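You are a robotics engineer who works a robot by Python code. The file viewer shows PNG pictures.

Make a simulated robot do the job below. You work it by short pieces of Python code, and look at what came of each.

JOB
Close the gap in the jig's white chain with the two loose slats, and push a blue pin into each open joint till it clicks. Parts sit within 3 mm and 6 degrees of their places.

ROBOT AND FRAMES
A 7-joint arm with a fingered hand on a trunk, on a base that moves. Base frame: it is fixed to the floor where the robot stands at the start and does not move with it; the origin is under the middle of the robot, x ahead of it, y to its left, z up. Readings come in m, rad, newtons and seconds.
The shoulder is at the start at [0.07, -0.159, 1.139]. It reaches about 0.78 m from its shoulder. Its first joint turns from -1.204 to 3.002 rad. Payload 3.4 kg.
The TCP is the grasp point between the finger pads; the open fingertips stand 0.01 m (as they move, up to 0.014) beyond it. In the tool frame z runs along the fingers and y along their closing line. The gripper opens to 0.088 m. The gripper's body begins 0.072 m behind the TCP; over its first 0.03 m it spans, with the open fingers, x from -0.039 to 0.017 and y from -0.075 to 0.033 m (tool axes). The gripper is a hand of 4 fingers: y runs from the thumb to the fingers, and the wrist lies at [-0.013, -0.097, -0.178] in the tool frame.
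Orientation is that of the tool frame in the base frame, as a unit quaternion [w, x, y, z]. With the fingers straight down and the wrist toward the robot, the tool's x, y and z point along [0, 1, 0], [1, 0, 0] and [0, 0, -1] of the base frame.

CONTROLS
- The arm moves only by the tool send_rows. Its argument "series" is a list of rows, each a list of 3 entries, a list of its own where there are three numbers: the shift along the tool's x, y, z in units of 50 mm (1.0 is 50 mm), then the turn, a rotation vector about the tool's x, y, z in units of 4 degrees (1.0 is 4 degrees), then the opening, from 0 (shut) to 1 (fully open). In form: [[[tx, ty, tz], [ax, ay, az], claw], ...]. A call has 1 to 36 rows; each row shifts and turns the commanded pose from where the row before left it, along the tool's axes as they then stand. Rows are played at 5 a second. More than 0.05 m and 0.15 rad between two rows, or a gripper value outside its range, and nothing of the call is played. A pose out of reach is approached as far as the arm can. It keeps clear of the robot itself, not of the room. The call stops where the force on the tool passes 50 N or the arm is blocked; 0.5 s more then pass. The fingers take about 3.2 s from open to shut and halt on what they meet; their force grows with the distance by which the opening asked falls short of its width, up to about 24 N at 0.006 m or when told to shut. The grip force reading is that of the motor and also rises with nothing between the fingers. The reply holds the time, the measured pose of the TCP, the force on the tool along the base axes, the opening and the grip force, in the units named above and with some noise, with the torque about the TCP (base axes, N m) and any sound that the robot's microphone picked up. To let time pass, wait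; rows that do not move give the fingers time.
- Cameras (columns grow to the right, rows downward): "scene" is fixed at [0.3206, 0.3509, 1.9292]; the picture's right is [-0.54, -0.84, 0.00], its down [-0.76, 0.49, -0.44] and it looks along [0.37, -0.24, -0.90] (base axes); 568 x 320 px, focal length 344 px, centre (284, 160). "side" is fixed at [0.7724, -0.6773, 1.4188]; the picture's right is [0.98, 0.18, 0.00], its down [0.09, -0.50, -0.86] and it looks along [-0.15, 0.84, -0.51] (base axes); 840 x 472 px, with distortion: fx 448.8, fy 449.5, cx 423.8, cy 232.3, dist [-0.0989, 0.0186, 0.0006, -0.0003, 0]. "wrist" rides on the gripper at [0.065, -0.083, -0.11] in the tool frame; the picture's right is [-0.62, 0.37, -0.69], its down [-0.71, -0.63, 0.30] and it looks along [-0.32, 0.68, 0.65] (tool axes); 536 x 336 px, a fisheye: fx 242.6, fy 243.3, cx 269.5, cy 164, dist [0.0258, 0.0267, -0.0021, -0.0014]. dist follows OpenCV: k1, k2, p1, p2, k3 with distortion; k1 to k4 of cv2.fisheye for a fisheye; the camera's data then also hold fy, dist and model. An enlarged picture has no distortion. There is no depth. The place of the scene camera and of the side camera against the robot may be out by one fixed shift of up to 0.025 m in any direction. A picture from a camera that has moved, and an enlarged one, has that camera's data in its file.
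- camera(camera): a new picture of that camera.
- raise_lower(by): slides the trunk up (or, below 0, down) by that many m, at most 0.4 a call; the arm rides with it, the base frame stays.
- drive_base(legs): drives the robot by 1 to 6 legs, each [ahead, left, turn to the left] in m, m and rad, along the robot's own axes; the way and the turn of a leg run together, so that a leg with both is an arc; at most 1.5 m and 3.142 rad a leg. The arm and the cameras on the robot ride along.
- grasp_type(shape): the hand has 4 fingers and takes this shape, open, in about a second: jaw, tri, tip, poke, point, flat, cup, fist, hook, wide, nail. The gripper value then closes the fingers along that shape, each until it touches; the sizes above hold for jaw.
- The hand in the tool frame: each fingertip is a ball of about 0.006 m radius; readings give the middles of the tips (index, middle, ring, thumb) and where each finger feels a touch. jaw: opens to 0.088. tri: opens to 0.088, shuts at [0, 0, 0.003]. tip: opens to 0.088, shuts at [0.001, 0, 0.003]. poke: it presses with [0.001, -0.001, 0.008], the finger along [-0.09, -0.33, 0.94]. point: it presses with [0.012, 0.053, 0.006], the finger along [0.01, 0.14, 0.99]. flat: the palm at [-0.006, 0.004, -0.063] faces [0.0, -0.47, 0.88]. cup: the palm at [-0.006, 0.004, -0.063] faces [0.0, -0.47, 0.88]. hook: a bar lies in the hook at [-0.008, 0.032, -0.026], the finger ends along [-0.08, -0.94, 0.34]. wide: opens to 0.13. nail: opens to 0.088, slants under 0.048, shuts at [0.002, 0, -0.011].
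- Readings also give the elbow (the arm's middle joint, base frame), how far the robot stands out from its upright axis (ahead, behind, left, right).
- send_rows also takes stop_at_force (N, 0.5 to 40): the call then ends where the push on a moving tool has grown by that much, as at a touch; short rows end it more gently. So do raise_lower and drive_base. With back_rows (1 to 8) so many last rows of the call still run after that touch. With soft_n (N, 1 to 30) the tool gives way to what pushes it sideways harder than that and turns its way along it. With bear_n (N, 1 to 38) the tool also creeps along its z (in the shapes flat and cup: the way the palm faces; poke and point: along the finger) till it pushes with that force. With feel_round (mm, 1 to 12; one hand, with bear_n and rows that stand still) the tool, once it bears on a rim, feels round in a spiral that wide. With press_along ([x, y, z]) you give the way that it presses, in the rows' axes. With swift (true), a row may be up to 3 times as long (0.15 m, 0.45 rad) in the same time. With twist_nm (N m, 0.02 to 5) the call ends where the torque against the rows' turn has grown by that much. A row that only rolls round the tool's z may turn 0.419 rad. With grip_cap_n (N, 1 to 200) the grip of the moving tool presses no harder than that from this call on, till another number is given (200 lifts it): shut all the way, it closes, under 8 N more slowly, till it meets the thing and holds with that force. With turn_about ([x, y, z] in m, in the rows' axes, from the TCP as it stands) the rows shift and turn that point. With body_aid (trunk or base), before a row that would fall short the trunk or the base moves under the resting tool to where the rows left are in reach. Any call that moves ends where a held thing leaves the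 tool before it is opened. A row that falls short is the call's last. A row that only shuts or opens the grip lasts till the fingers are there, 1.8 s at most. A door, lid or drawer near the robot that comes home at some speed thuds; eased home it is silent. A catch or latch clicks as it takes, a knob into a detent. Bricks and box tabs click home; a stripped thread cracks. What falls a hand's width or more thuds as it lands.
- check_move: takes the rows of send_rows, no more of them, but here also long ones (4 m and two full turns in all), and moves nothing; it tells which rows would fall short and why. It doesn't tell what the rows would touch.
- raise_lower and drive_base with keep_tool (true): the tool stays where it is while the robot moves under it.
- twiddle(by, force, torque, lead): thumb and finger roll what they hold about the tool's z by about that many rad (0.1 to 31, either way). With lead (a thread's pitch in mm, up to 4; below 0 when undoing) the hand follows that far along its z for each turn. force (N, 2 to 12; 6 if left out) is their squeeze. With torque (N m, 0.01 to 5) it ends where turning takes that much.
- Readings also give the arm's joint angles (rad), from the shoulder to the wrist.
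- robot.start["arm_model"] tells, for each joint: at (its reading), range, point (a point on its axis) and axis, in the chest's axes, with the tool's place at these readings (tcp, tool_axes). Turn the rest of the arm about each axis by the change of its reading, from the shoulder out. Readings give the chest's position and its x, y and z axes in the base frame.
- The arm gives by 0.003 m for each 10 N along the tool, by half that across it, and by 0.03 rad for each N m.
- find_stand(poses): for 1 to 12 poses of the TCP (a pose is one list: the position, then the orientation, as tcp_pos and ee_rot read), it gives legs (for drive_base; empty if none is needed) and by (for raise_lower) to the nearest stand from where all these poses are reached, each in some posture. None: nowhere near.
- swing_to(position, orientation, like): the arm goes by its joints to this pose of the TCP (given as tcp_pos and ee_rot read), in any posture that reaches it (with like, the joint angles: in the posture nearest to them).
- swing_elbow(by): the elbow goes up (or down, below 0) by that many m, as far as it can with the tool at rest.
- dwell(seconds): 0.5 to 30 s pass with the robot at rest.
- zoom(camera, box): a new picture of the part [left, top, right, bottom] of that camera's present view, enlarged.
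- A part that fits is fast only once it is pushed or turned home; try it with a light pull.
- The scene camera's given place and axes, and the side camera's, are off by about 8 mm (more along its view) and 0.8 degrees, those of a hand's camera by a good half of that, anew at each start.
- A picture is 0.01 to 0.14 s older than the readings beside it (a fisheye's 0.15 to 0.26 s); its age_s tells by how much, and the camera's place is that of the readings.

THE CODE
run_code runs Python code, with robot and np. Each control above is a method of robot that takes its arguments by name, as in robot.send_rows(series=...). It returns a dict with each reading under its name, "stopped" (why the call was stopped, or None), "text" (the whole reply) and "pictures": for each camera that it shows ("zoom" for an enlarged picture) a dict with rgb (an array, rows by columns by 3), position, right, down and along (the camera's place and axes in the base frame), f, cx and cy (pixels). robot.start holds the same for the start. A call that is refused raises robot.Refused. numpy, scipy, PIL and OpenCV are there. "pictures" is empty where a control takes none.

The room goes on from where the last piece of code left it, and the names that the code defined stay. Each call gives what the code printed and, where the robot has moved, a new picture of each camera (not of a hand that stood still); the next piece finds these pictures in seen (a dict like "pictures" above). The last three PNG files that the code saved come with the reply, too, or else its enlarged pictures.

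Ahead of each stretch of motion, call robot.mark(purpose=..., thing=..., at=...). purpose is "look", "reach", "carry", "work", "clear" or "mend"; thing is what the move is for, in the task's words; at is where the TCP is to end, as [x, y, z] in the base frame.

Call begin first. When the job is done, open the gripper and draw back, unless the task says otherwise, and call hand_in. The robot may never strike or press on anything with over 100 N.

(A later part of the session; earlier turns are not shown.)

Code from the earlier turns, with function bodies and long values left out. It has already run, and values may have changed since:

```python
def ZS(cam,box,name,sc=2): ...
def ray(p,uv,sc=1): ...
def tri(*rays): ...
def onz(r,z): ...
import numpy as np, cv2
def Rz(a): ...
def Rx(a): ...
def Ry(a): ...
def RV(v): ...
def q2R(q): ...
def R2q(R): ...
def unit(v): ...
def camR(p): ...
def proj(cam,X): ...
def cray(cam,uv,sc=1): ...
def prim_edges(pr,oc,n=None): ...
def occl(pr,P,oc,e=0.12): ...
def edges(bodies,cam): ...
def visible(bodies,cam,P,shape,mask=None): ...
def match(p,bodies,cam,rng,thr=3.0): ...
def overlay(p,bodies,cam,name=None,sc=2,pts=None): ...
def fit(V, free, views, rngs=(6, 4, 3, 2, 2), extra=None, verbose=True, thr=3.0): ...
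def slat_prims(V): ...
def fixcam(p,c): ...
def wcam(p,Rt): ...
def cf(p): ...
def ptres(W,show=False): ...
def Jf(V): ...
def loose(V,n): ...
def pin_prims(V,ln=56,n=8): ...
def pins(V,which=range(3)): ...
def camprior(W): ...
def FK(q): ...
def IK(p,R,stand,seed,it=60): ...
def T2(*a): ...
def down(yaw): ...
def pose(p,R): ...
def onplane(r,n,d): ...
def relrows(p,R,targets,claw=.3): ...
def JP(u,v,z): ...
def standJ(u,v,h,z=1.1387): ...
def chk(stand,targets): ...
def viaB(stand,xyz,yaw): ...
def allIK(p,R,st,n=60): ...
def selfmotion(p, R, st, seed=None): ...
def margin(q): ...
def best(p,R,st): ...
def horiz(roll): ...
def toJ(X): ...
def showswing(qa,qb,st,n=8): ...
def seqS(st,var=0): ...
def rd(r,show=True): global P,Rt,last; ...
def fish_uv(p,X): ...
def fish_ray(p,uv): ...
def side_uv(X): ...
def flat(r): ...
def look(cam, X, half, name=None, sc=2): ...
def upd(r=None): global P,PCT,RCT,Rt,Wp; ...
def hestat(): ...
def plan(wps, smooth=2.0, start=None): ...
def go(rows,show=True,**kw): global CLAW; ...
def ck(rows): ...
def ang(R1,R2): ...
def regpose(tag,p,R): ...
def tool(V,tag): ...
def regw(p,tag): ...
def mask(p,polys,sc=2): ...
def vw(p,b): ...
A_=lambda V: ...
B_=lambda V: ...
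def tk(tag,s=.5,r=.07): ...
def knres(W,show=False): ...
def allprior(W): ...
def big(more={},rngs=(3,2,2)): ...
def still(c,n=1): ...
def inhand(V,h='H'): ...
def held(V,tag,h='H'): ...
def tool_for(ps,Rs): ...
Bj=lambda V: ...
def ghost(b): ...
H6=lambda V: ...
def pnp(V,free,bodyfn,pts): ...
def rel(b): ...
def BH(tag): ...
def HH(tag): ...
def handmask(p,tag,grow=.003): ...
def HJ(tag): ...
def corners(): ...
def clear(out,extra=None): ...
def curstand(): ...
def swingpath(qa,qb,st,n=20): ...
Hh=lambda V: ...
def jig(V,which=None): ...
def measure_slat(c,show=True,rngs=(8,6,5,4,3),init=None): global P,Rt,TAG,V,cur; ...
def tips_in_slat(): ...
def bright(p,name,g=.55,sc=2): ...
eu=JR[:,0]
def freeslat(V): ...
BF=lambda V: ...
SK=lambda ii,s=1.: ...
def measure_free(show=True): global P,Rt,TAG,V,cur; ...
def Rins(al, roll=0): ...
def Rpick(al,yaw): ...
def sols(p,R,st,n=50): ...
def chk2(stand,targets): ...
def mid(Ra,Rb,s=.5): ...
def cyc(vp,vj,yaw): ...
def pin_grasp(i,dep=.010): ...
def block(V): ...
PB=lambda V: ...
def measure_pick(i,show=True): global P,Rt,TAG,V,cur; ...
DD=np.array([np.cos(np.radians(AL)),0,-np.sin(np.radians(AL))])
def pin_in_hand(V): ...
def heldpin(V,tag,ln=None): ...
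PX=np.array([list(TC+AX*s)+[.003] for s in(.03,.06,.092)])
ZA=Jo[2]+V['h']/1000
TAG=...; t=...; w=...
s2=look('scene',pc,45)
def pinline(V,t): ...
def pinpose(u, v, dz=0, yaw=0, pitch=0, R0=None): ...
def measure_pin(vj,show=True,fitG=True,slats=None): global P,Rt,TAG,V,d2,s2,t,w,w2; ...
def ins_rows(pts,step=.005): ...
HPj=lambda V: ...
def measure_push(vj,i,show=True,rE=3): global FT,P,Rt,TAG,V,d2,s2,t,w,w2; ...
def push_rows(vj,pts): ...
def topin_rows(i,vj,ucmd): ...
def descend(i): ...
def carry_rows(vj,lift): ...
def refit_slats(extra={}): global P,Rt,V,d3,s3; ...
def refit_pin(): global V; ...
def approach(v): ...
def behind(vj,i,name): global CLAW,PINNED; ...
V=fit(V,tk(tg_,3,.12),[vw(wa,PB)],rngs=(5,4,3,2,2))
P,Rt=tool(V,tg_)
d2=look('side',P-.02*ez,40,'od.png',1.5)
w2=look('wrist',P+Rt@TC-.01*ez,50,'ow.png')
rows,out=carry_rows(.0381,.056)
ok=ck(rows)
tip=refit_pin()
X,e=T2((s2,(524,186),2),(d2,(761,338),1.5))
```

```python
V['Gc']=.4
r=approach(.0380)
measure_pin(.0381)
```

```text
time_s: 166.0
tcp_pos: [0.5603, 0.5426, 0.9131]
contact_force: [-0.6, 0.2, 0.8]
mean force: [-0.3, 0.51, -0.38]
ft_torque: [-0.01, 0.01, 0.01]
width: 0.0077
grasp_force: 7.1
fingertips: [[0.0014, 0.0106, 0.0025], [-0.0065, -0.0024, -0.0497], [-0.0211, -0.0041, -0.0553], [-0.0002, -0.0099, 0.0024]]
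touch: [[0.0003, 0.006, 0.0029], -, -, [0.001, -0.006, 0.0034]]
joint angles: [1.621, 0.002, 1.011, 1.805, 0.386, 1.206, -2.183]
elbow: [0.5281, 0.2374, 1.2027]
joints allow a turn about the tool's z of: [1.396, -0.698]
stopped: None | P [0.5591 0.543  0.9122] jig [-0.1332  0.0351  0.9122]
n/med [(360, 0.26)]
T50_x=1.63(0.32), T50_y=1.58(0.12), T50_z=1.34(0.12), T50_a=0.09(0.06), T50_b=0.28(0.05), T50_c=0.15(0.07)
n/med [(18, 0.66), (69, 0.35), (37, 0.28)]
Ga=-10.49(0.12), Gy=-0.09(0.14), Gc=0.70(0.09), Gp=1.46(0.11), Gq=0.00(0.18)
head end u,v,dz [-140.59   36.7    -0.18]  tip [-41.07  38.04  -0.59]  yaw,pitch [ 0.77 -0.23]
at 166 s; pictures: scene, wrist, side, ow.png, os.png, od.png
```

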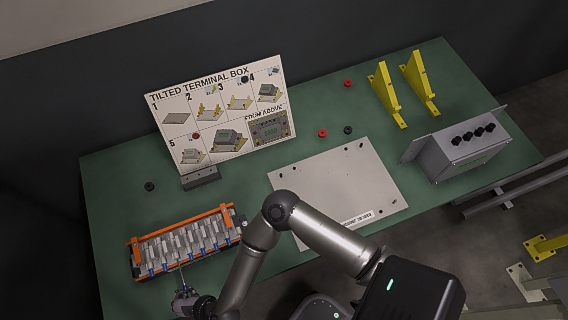

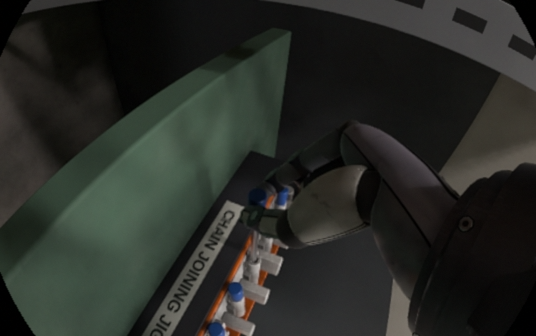

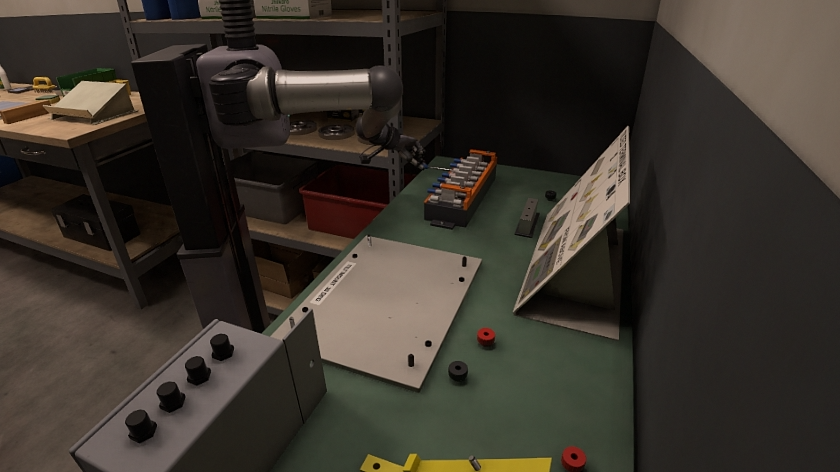

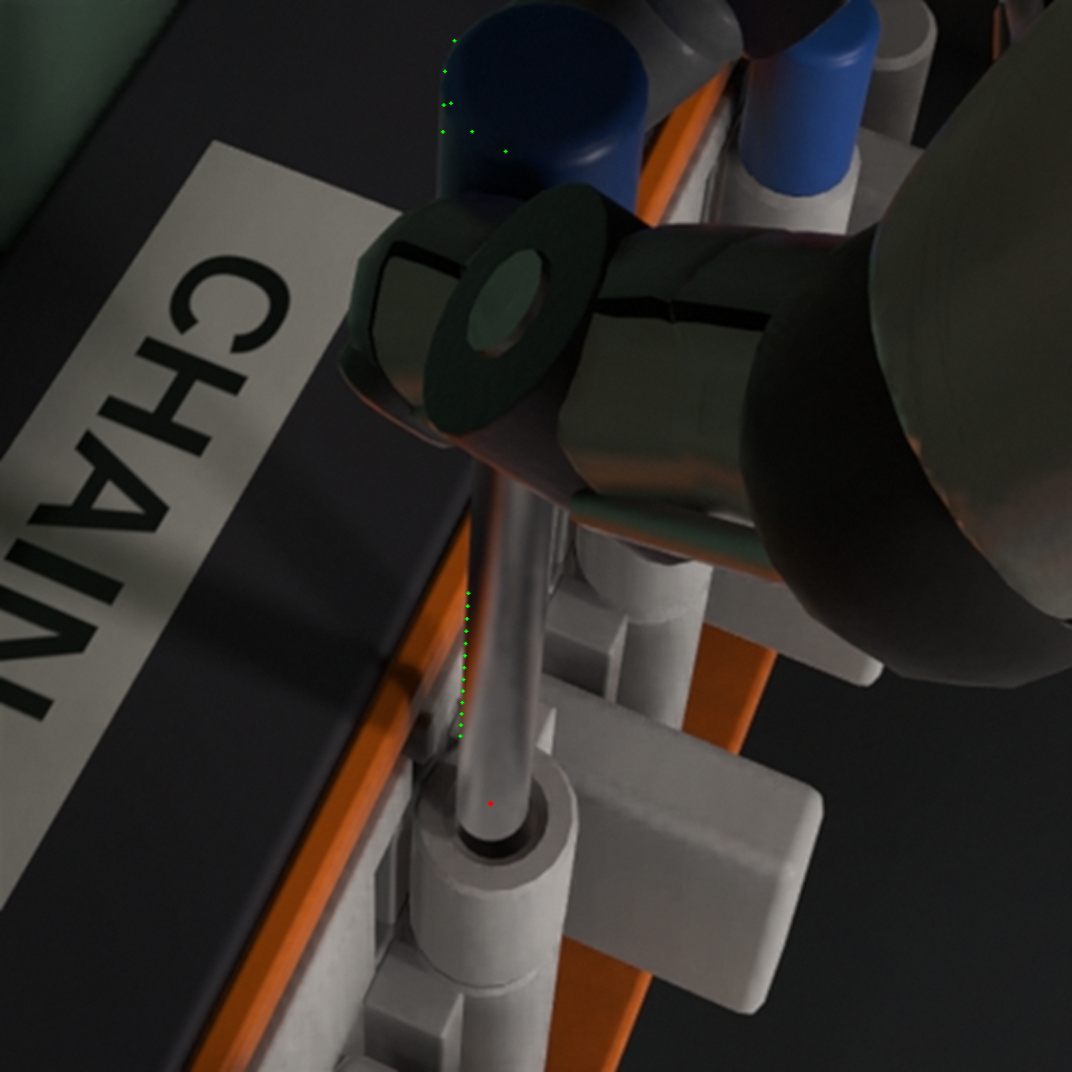

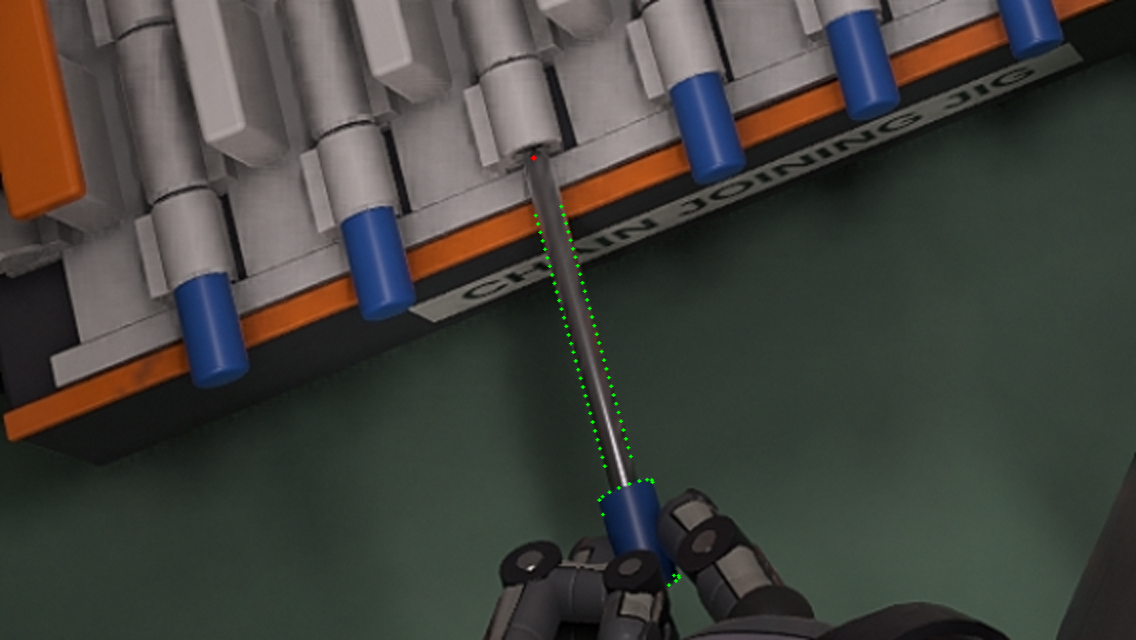

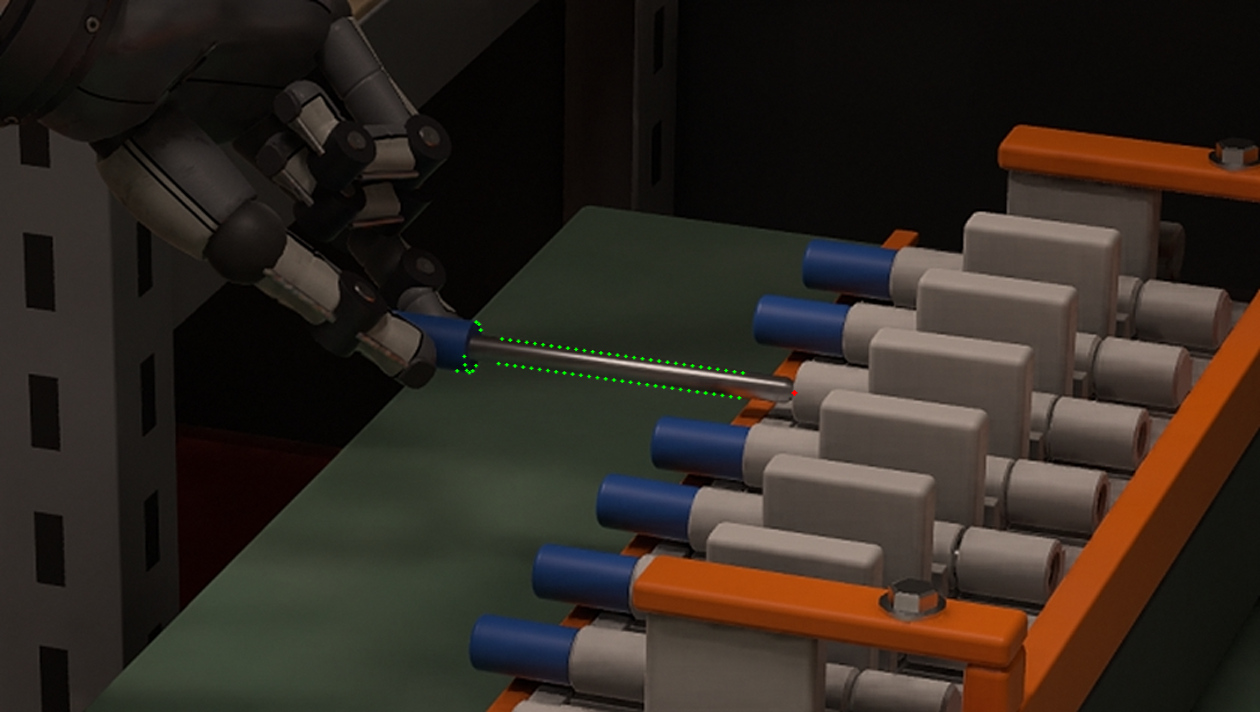

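```python
V['Gq']=-.3
rows,tg=ins_rows([(-.036,.0377,-.0005),(-.023,.0376,-.0005),(.002,.0376,-.0007)])
robot.mark(purpose='work',thing='third blue pin, into the left joint',at=[float(x) for x in tg[-1][0]])
r=go(rows+still(0,1),stop_at_force=5.5)
tprev=t
measure_pin(.0381,show=False,fitG=False)
refit_slats()
w2=regw(look('wrist',P+.015*eu,55),t); handmask(w2,t,-.001)
V=fit(V,{'Ga':3,'Gy':1,'Gc':2,'Gp':.5,'Gq':.5},[vw(p,HPj) for p in (w2,s2,d2)],rngs=(8,6,5,4,3,2,2)); pinline(V,t)
for p,n,sc in((w2,'ow.png',2),(s2,'os.png',2),(d2,'od.png',1.5)):
    p.pop('mask',None); overlay(p,HPj(V),cf(p)(V),n,sc)
```

```text
time_s: 168.3
tcp_pos: [0.5989, 0.5354, 0.9116]
contact_force: [-3.7, 0.9, 0.1]
ft_torque: [-0.02, 0.02, -0.01]
width: 0.0077
grasp_force: 6.9
fingertips: [[0.0017, 0.0096, 0.0028], [-0.0065, -0.0024, -0.0497], [-0.0211, -0.0041, -0.0553], [-0.0002, -0.0099, 0.0024]]
touch: [[0.0001, 0.0059, 0.0025], -, -, [0.0004, -0.006, 0.0023]]
joint angles: [1.625, 0.072, 1.004, 1.742, 0.375, 1.094, -2.229]
elbow: [0.5319, 0.2225, 1.2024]
joints allow a turn about the tool's z of: [1.745, -0.698]
stopped: None | P [0.5999 0.5353 0.9121] jig [-0.0917  0.0349  0.9121]
n/med [(233, 0.29)]
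T51_x=-0.60(0.42), T51_y=3.07(0.10), T51_z=1.38(0.13), T51_a=0.06(0.08), T51_b=0.18(0.06), T51_c=0.03(0.08)
head end u,v,dz [-101.51   37.75   -0.23]  tip [-1.97 37.71 -0.66]  yaw,pitch [-0.02 -0.25]
n/med [(1427, 0.25), (1054, 0.5)]
S6x=0.58(0.04), S6y=-0.01(0.05), S6t=1.02(0.08), S7x=0.96(0.04), S7y=-0.14(0.05), S7t=-0.24(0.08)
n/med [(231, 0.26), (1427, 0.25), (1053, 0.5)]
S6x=0.57(0.04), S6y=-0.01(0.04), S6t=1.01(0.07), S7x=0.96(0.04), S7y=-0.16(0.05), S7t=-0.21(0.08), T51_x=-0.82(0.43), T51_y=3.04(0.14), T51_z=1.45(0.13), T51_a=0.06(0.07), T51_b=0.21(0.06), T51_c=0.05(0.10)
n/med [(11, 0.33), (67, 0.58), (59, 0.4)]
Ga=-9.65(0.12), Gy=-0.17(0.10), Gc=0.26(0.06), Gp=0.55(0.16), Gq=-0.08(0.21)
head end u,v,dz [-100.87   37.56   -0.75]  tip [-1.34 37.93  0.35]  yaw,pitch [0.21 0.63]
at 168 s; pictures: scene, wrist, side, ow.png, os.png, od.png
```

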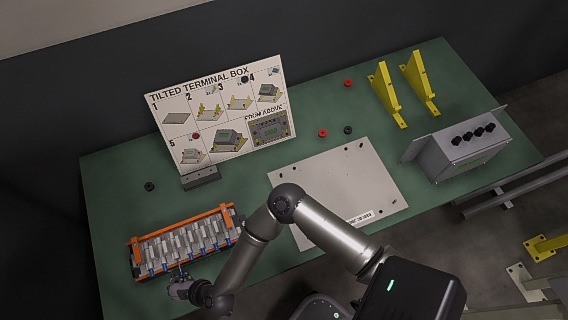

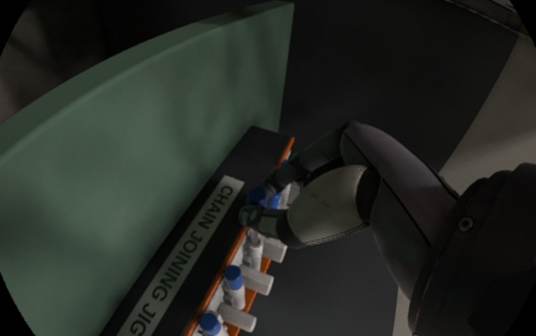

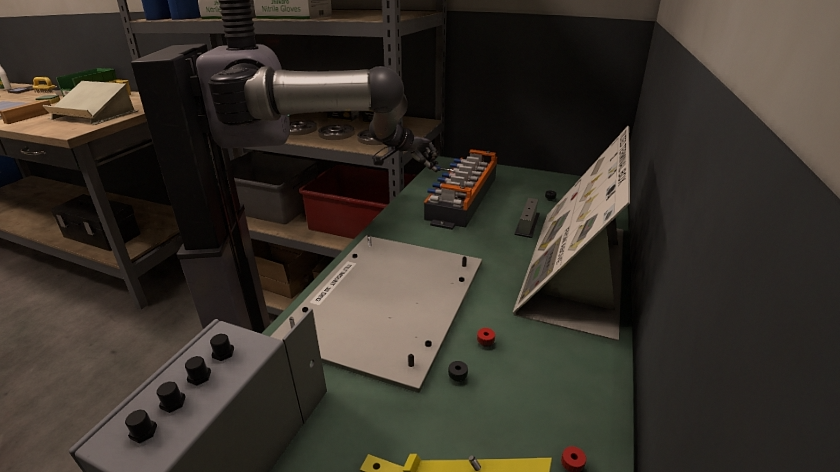

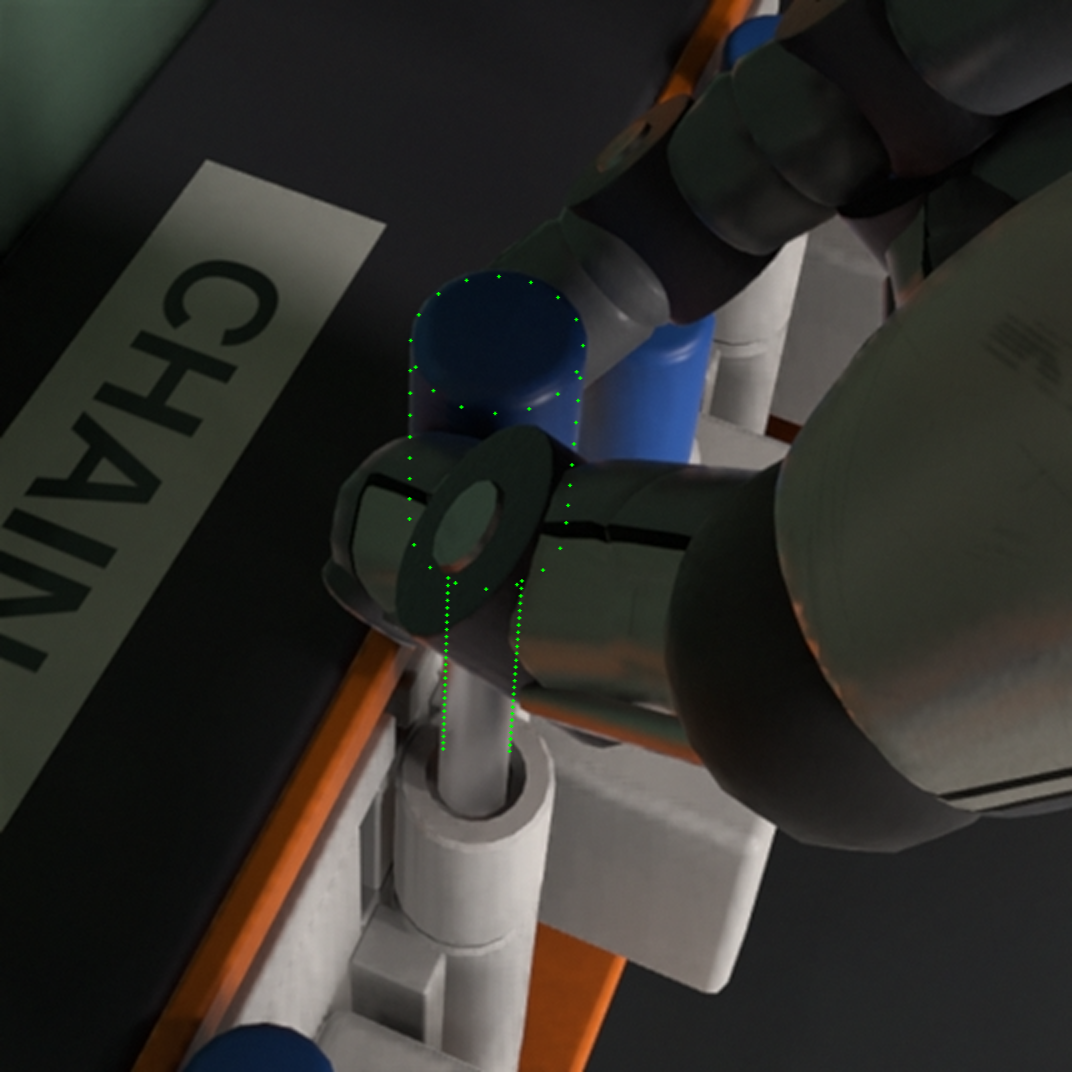

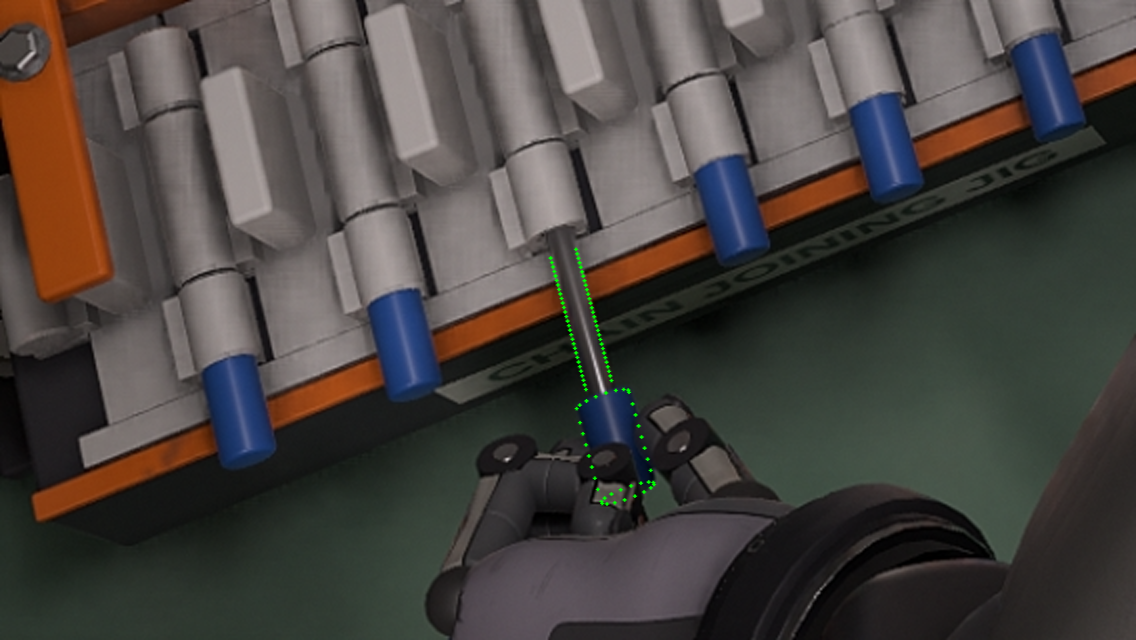

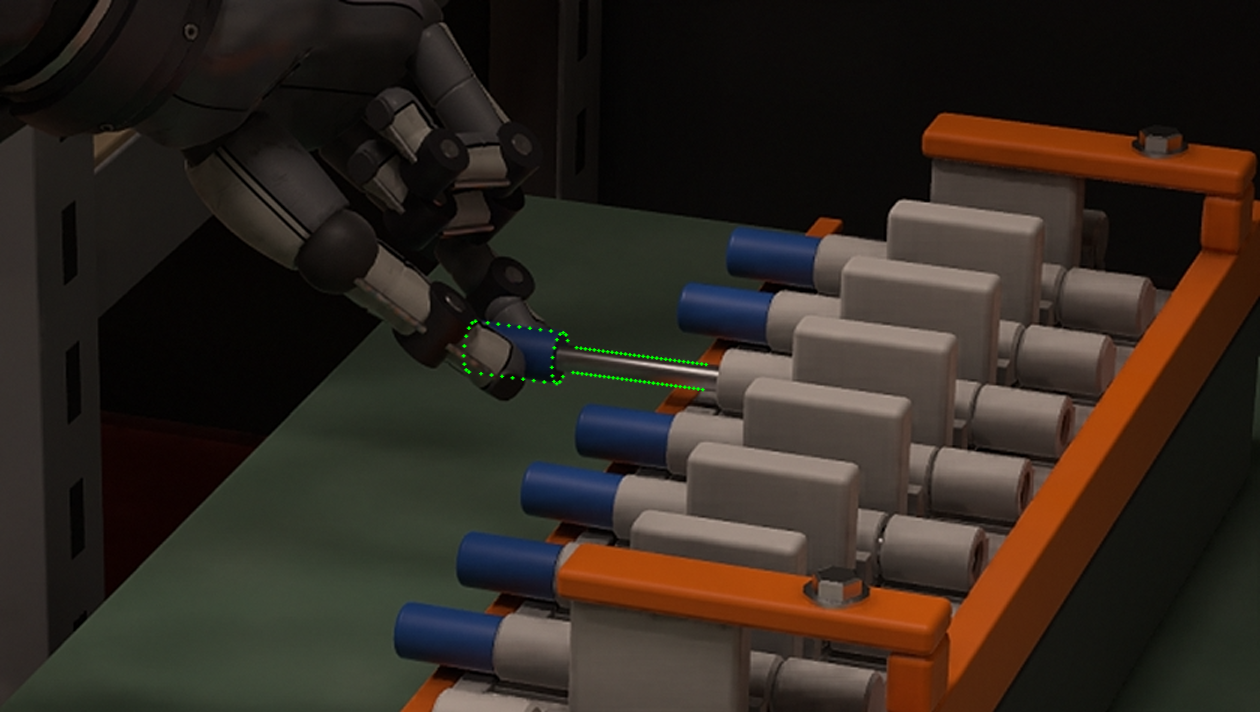

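```python
P=P+.0025*eu   # the commanded pose lies ahead of the loaded hand
behind(.0378,3,'third')
```

```text
12 rows: every row is in reach
{'card': (0.325, 0), 'pins': (0.282, 0), 'clamp': (0.093, 0), 'shelf': (0.042, 8), 'table': (0.038, 8), 'wall': (0.523, 0)}
time_s: 171.9
tcp_pos: [0.5805, 0.5429, 0.9116]
contact_force: [-0.4, 0.0, -0.1]
mean force: [-0.2, -0.27, -0.12]
ft_torque: [-0.03, 0.0, -0.03]
width: 0.0
grasp_force: 3.4
fingertips: [[0.0009, 0.0034, 0.0045], [-0.0077, -0.0032, -0.0448], [-0.0209, -0.0058, -0.0502], [-0.0007, -0.0055, 0.0023]]
joint angles: [1.562, -0.265, 0.803, 1.59, 0.295, 1.494, -2.419]
elbow: [0.4871, 0.3021, 1.1864]
joints allow a turn about the tool's z of: [1.222, -0.524]
stopped: None | P [0.5805 0.5451 0.9103] jig [-0.1126  0.041   0.9103]
n/med [(412, 0.45), (773, 0.5), (979, 0.5)]
T52_x=1.65(0.18), T52_y=0.68(0.10), T52_z=1.75(0.09), T52_a=0.19(0.04), T52_b=-0.10(0.06), T52_c=-0.04(0.06), E3=-39.76(0.11)
tips u,v-vj,dz [array([-106.9,    7.1,   -2.4]), array([-108.8,   -1.2,    1.4]), array([-107.8,    3. ,   -0.5])] head end -100.8
at 172 s; pictures: scene, wrist, side, ow.png, os.png, od.png
```

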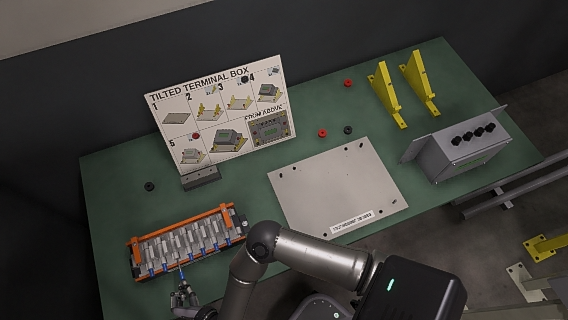

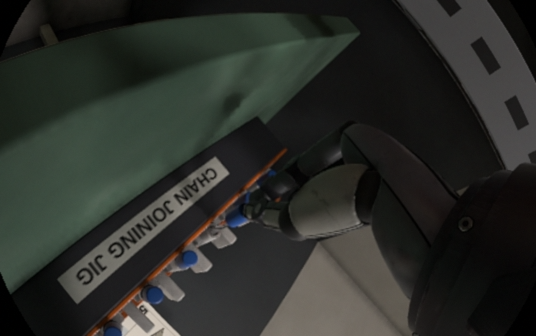

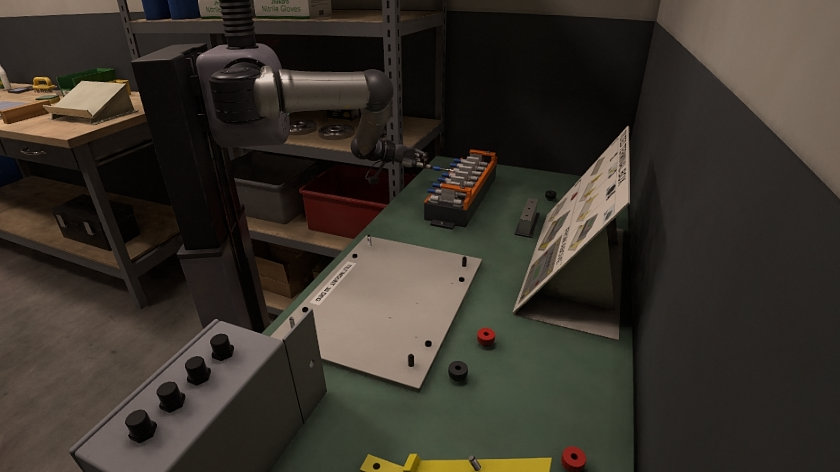

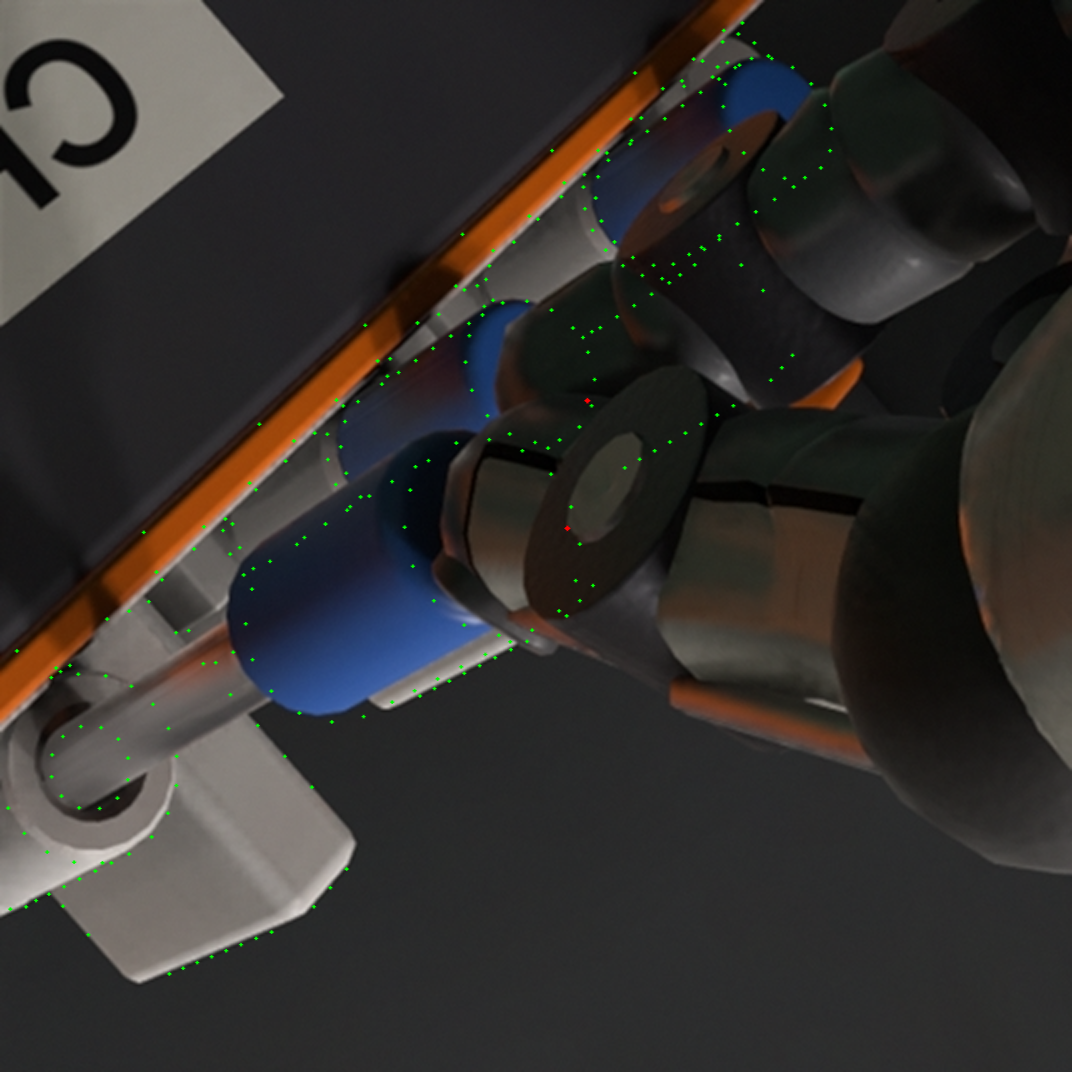

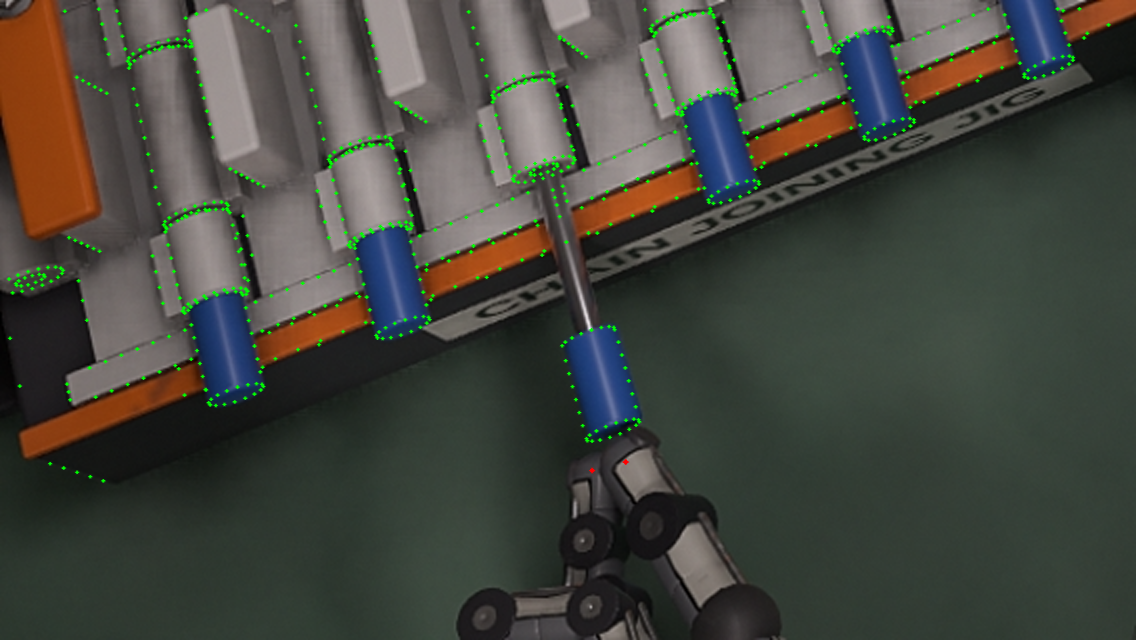

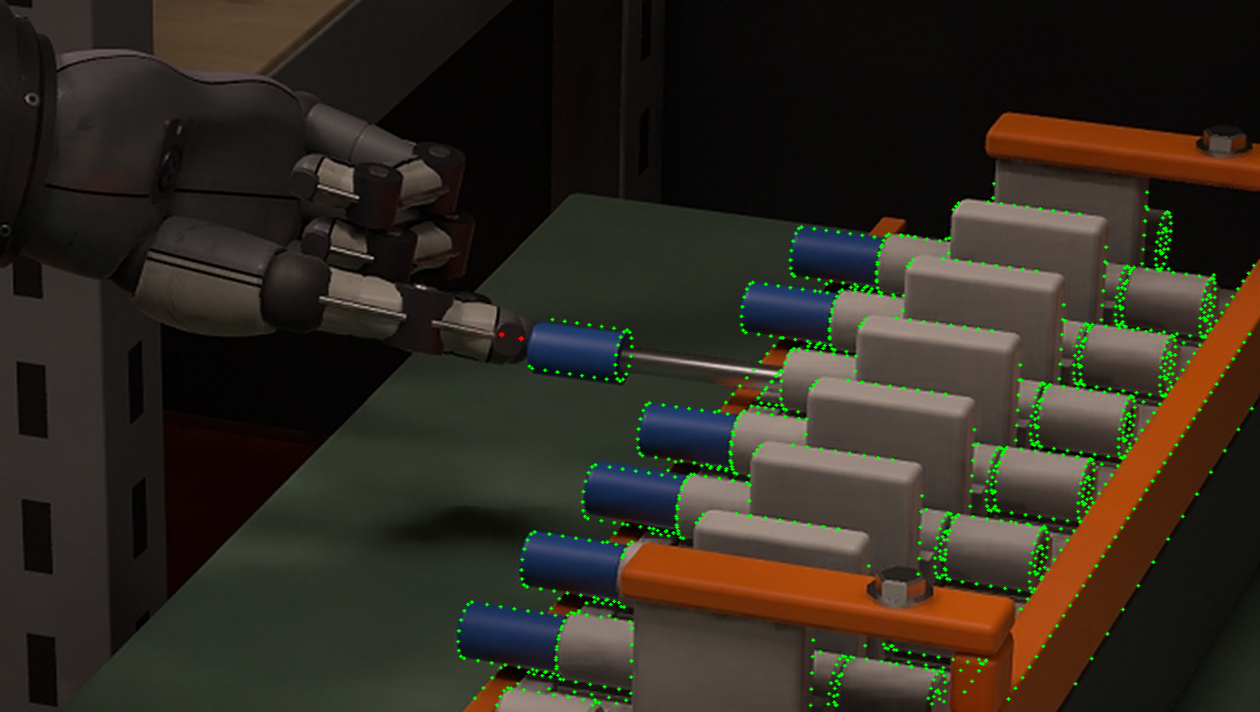

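```python
rows,tg=push_rows(.0383,[(-.1075,-.0008,.005),(-.070,-.0004,.005),(-.0535,-.0003,.0025)])
ck(rows)
robot.mark(purpose='work',thing='third blue pin, pushed till it clicks',at=[float(x) for x in JP(-.066,.0381,ZA)-Rt@FT])
r=go(rows,stop_at_force=22)
V['E3']=0
measure_push(.0381,3,show=False)
s3=look('scene',JP(-.01,0,ZA),45); d3=look('side',JP(-.01,0,ZA),45); handmask(s3,t); handmask(d3,t)
V=fit(V,{**SK([2,3,6,7]),'E6':2,'E7':2,'E3':2},[vw(p,jig) for p in (w,s3,d3)],rngs=(5,4,3,2,2))
bright(w2,'ow.png',.8); bright(s3,'os.png',.8); bright(d3,'od.png',.8,1.5)
```

```text
16 rows: every row is in reach
time_s: 175.7
tcp_pos: [0.6233, 0.5325, 0.9115]
contact_force: [-17.1, 0.5, 1.0]
ft_torque: [-0.01, 0.03, -0.06]
width: 0.0
grasp_force: 7.4
fingertips: [[0.0009, 0.0034, 0.0045], [-0.0068, -0.0032, -0.0454], [-0.0212, -0.0049, -0.0515], [-0.0002, -0.0035, 0.0032]]
touch: [-, -, -, [-0.0014, -0.0021, 0.007]]
joint angles: [1.593, -0.187, 0.773, 1.559, 0.262, 1.37, -2.41]
elbow: [0.5015, 0.2841, 1.1901]
joints allow a turn about the tool's z of: [1.396, -0.524]
heard: snap
stopped: None | P [0.623  0.5335 0.9111] jig [-0.0687  0.0374  0.9111]
n/med [(280, 0.36), (990, 0.25), (1002, 0.5)]
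T53_x=0.71(0.18), T53_y=1.62(0.05), T53_z=1.89(0.07), T53_a=0.03(0.06), T53_b=-0.13(0.07), T53_c=0.20(0.07), E3=-0.18(0.12)
tips u,v-vj,dz [array([-64.1,   3.9,  -1.5]), array([-65.1,  -2.5,   1.3]), array([-64.6,   0.7,  -0.1])] head end -61.3
n/med [(280, 0.47), (1423, 0.27), (1052, 0.5)]
S2x=0.30(0.05), S2y=-0.09(0.04), S2t=-0.06(0.08), S3x=0.15(0.05), S3y=-0.10(0.05), S3t=0.15(0.07), S6x=0.57(0.05), S6y=-0.01(0.04), S6t=1.02(0.06), S7x=0.96(0.04), S7y=-0.17(0.04), S7t=-0.24(0.05), E6=-0.18(0.11), E7=-0.21(0.10), E3=-0.06(0.13)
at 176 s; pictures: scene, wrist, side, ow.png, os.png, od.png
```

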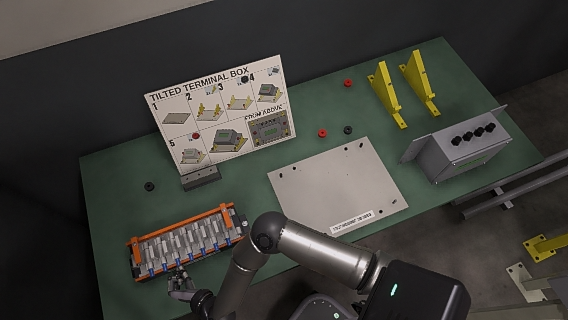

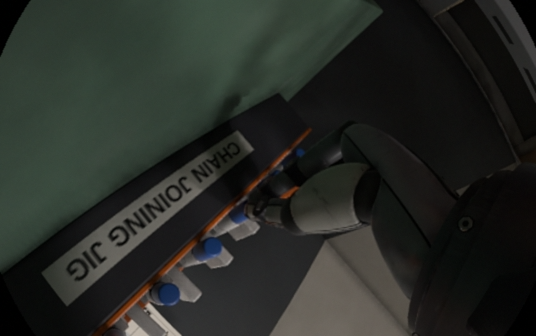

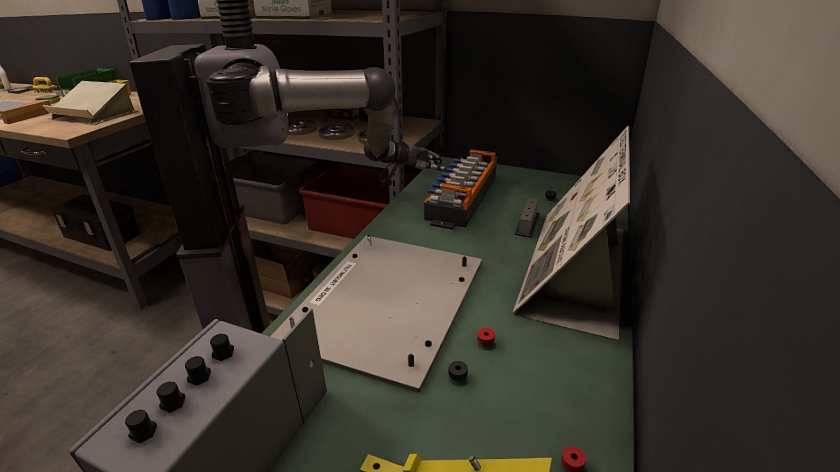

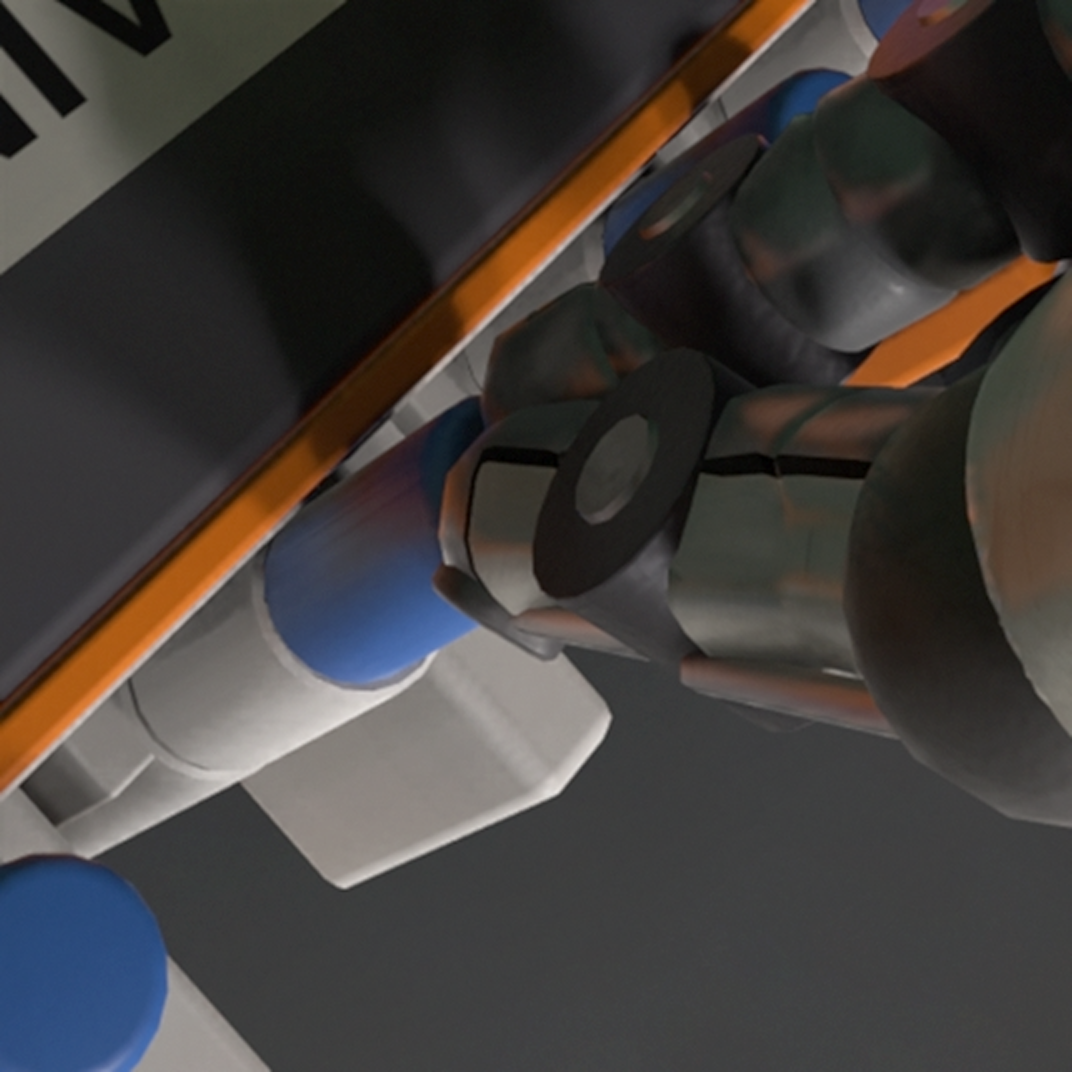

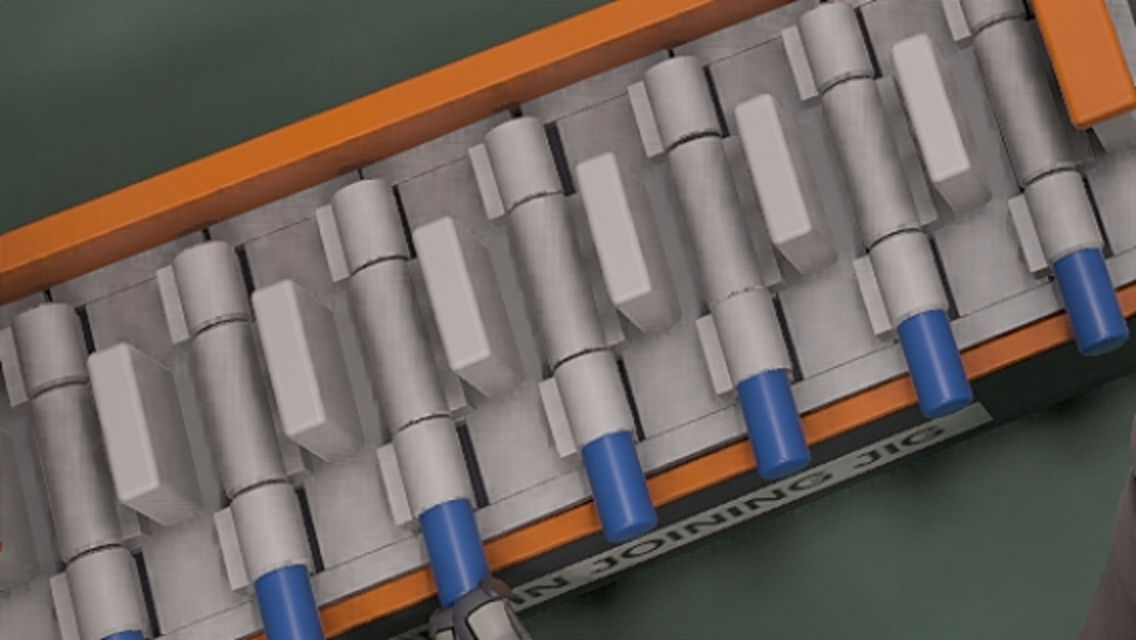

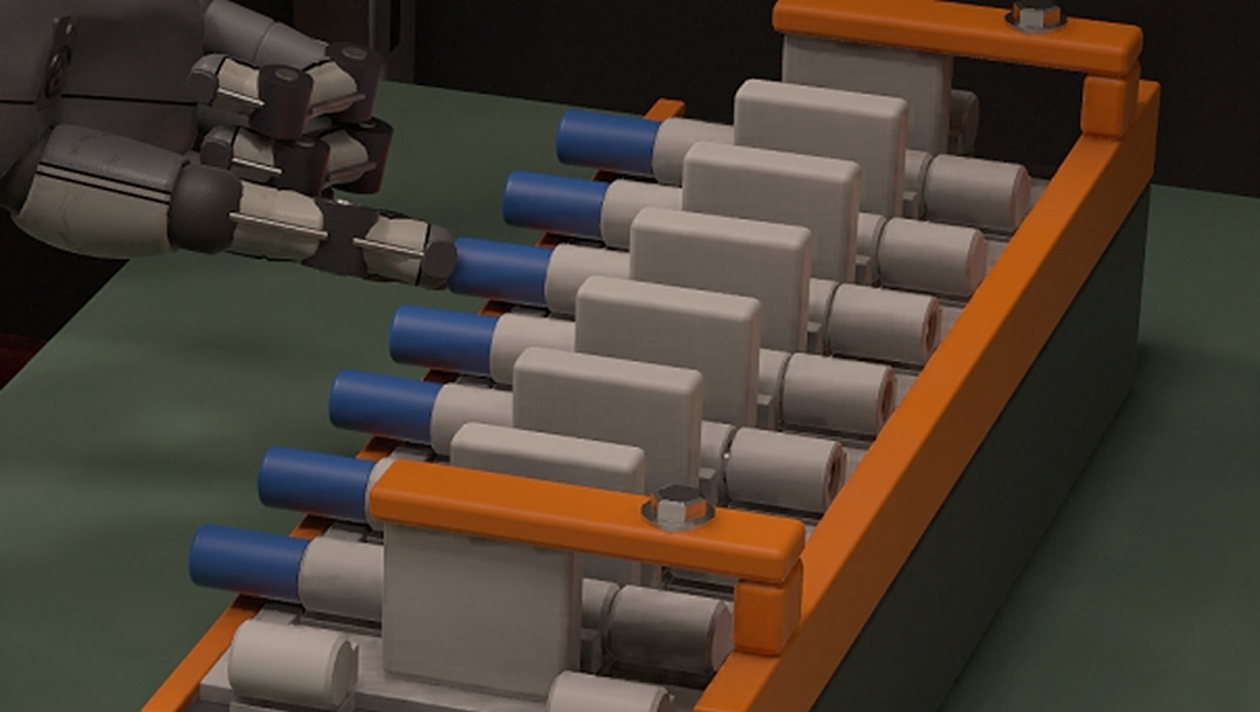

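```python
Pc=P+.011*eu
end=JP(-.135,-.03,1.02)
rows,out=plan([(JP(-.088,.038,ZA+.003),Rt,0,.014),(JP(-.11,.015,.955),Rt,.35,.016),(end,Rt,1,.014)],start=(Pc,Rt))
ok=ck(rows); clear(out,np.array([[.005,.05,0,.01],[.005,.055,-.03,.012]]))
if ok:
    robot.mark(purpose='clear',thing='the pinned chain',at=[float(x) for x in end])
    r=go(rows+still(1,2))
    s3=look('scene',JP(-.01,0,ZA),62); d3=look('side',JP(-.01,0,ZA),62)
    TAG+=1; t=TAG; w=regw(look('wrist',JP(-.03,0,ZA),80),t)
    for k in 'xyz': V[f'T{t}_{k}']=V[f'T53_{k}']
    for p in (w,s3,d3): handmask(p,t)
    V=fit(V,{**SK([2,3,6,7]),'E6':2,'E7':2,'E3':2},[vw(p,jig) for p in (s3,d3)],rngs=(5,4,3,2,2))
    bright(w,'ow.png',.8); bright(s3,'os.png',.8); bright(d3,'od.png',.8,1.5)
```

```text
14 rows: every row is in reach
{'card': (0.295, 0), 'pins': (0.251, 0), 'clamp': (0.045, 0), 'shelf': (0.061, 4), 'table': (0.017, 0), 'wall': (0.491, 0)}
time_s: 179.0
tcp_pos: [0.5449, 0.4764, 1.0173]
contact_force: [0.2, -0.2, 0.2]
mean force: [-0.16, -0.08, 0.12]
ft_torque: [-0.01, -0.03, -0.01]
width: 0.0752
grasp_force: 0.0
fingertips: [[0.0, 0.0493, 0.0026], [-0.0065, -0.0024, -0.0407], [-0.0211, -0.0064, -0.0453], [-0.0003, -0.0493, 0.0009]]
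joint angles: [1.841, -0.045, 0.986, 2.131, 0.41, 1.714, -2.452]
elbow: [0.5141, 0.251, 1.2648]
joints allow a turn about the tool's z of: [0.524, -0.698]
stopped: None | P [0.5457 0.4763 1.0182] jig [-0.1342 -0.033   1.0182]
n/med [(1871, 0.25), (1191, 0.5)]
S2x=0.26(0.06), S2y=-0.05(0.07), S2t=-0.13(0.11), S3x=0.10(0.06), S3y=-0.03(0.06), S3t=0.19(0.10), S6x=0.46(0.06), S6y=0.06(0.06), S6t=1.02(0.10), S7x=0.89(0.06), S7y=-0.07(0.07), S7t=-0.22(0.11), E6=-0.22(0.14), E7=-0.21(0.14), E3=-0.16(0.14)
at 179 s; pictures: scene, wrist, side, ow.png, os.png, od.png
```

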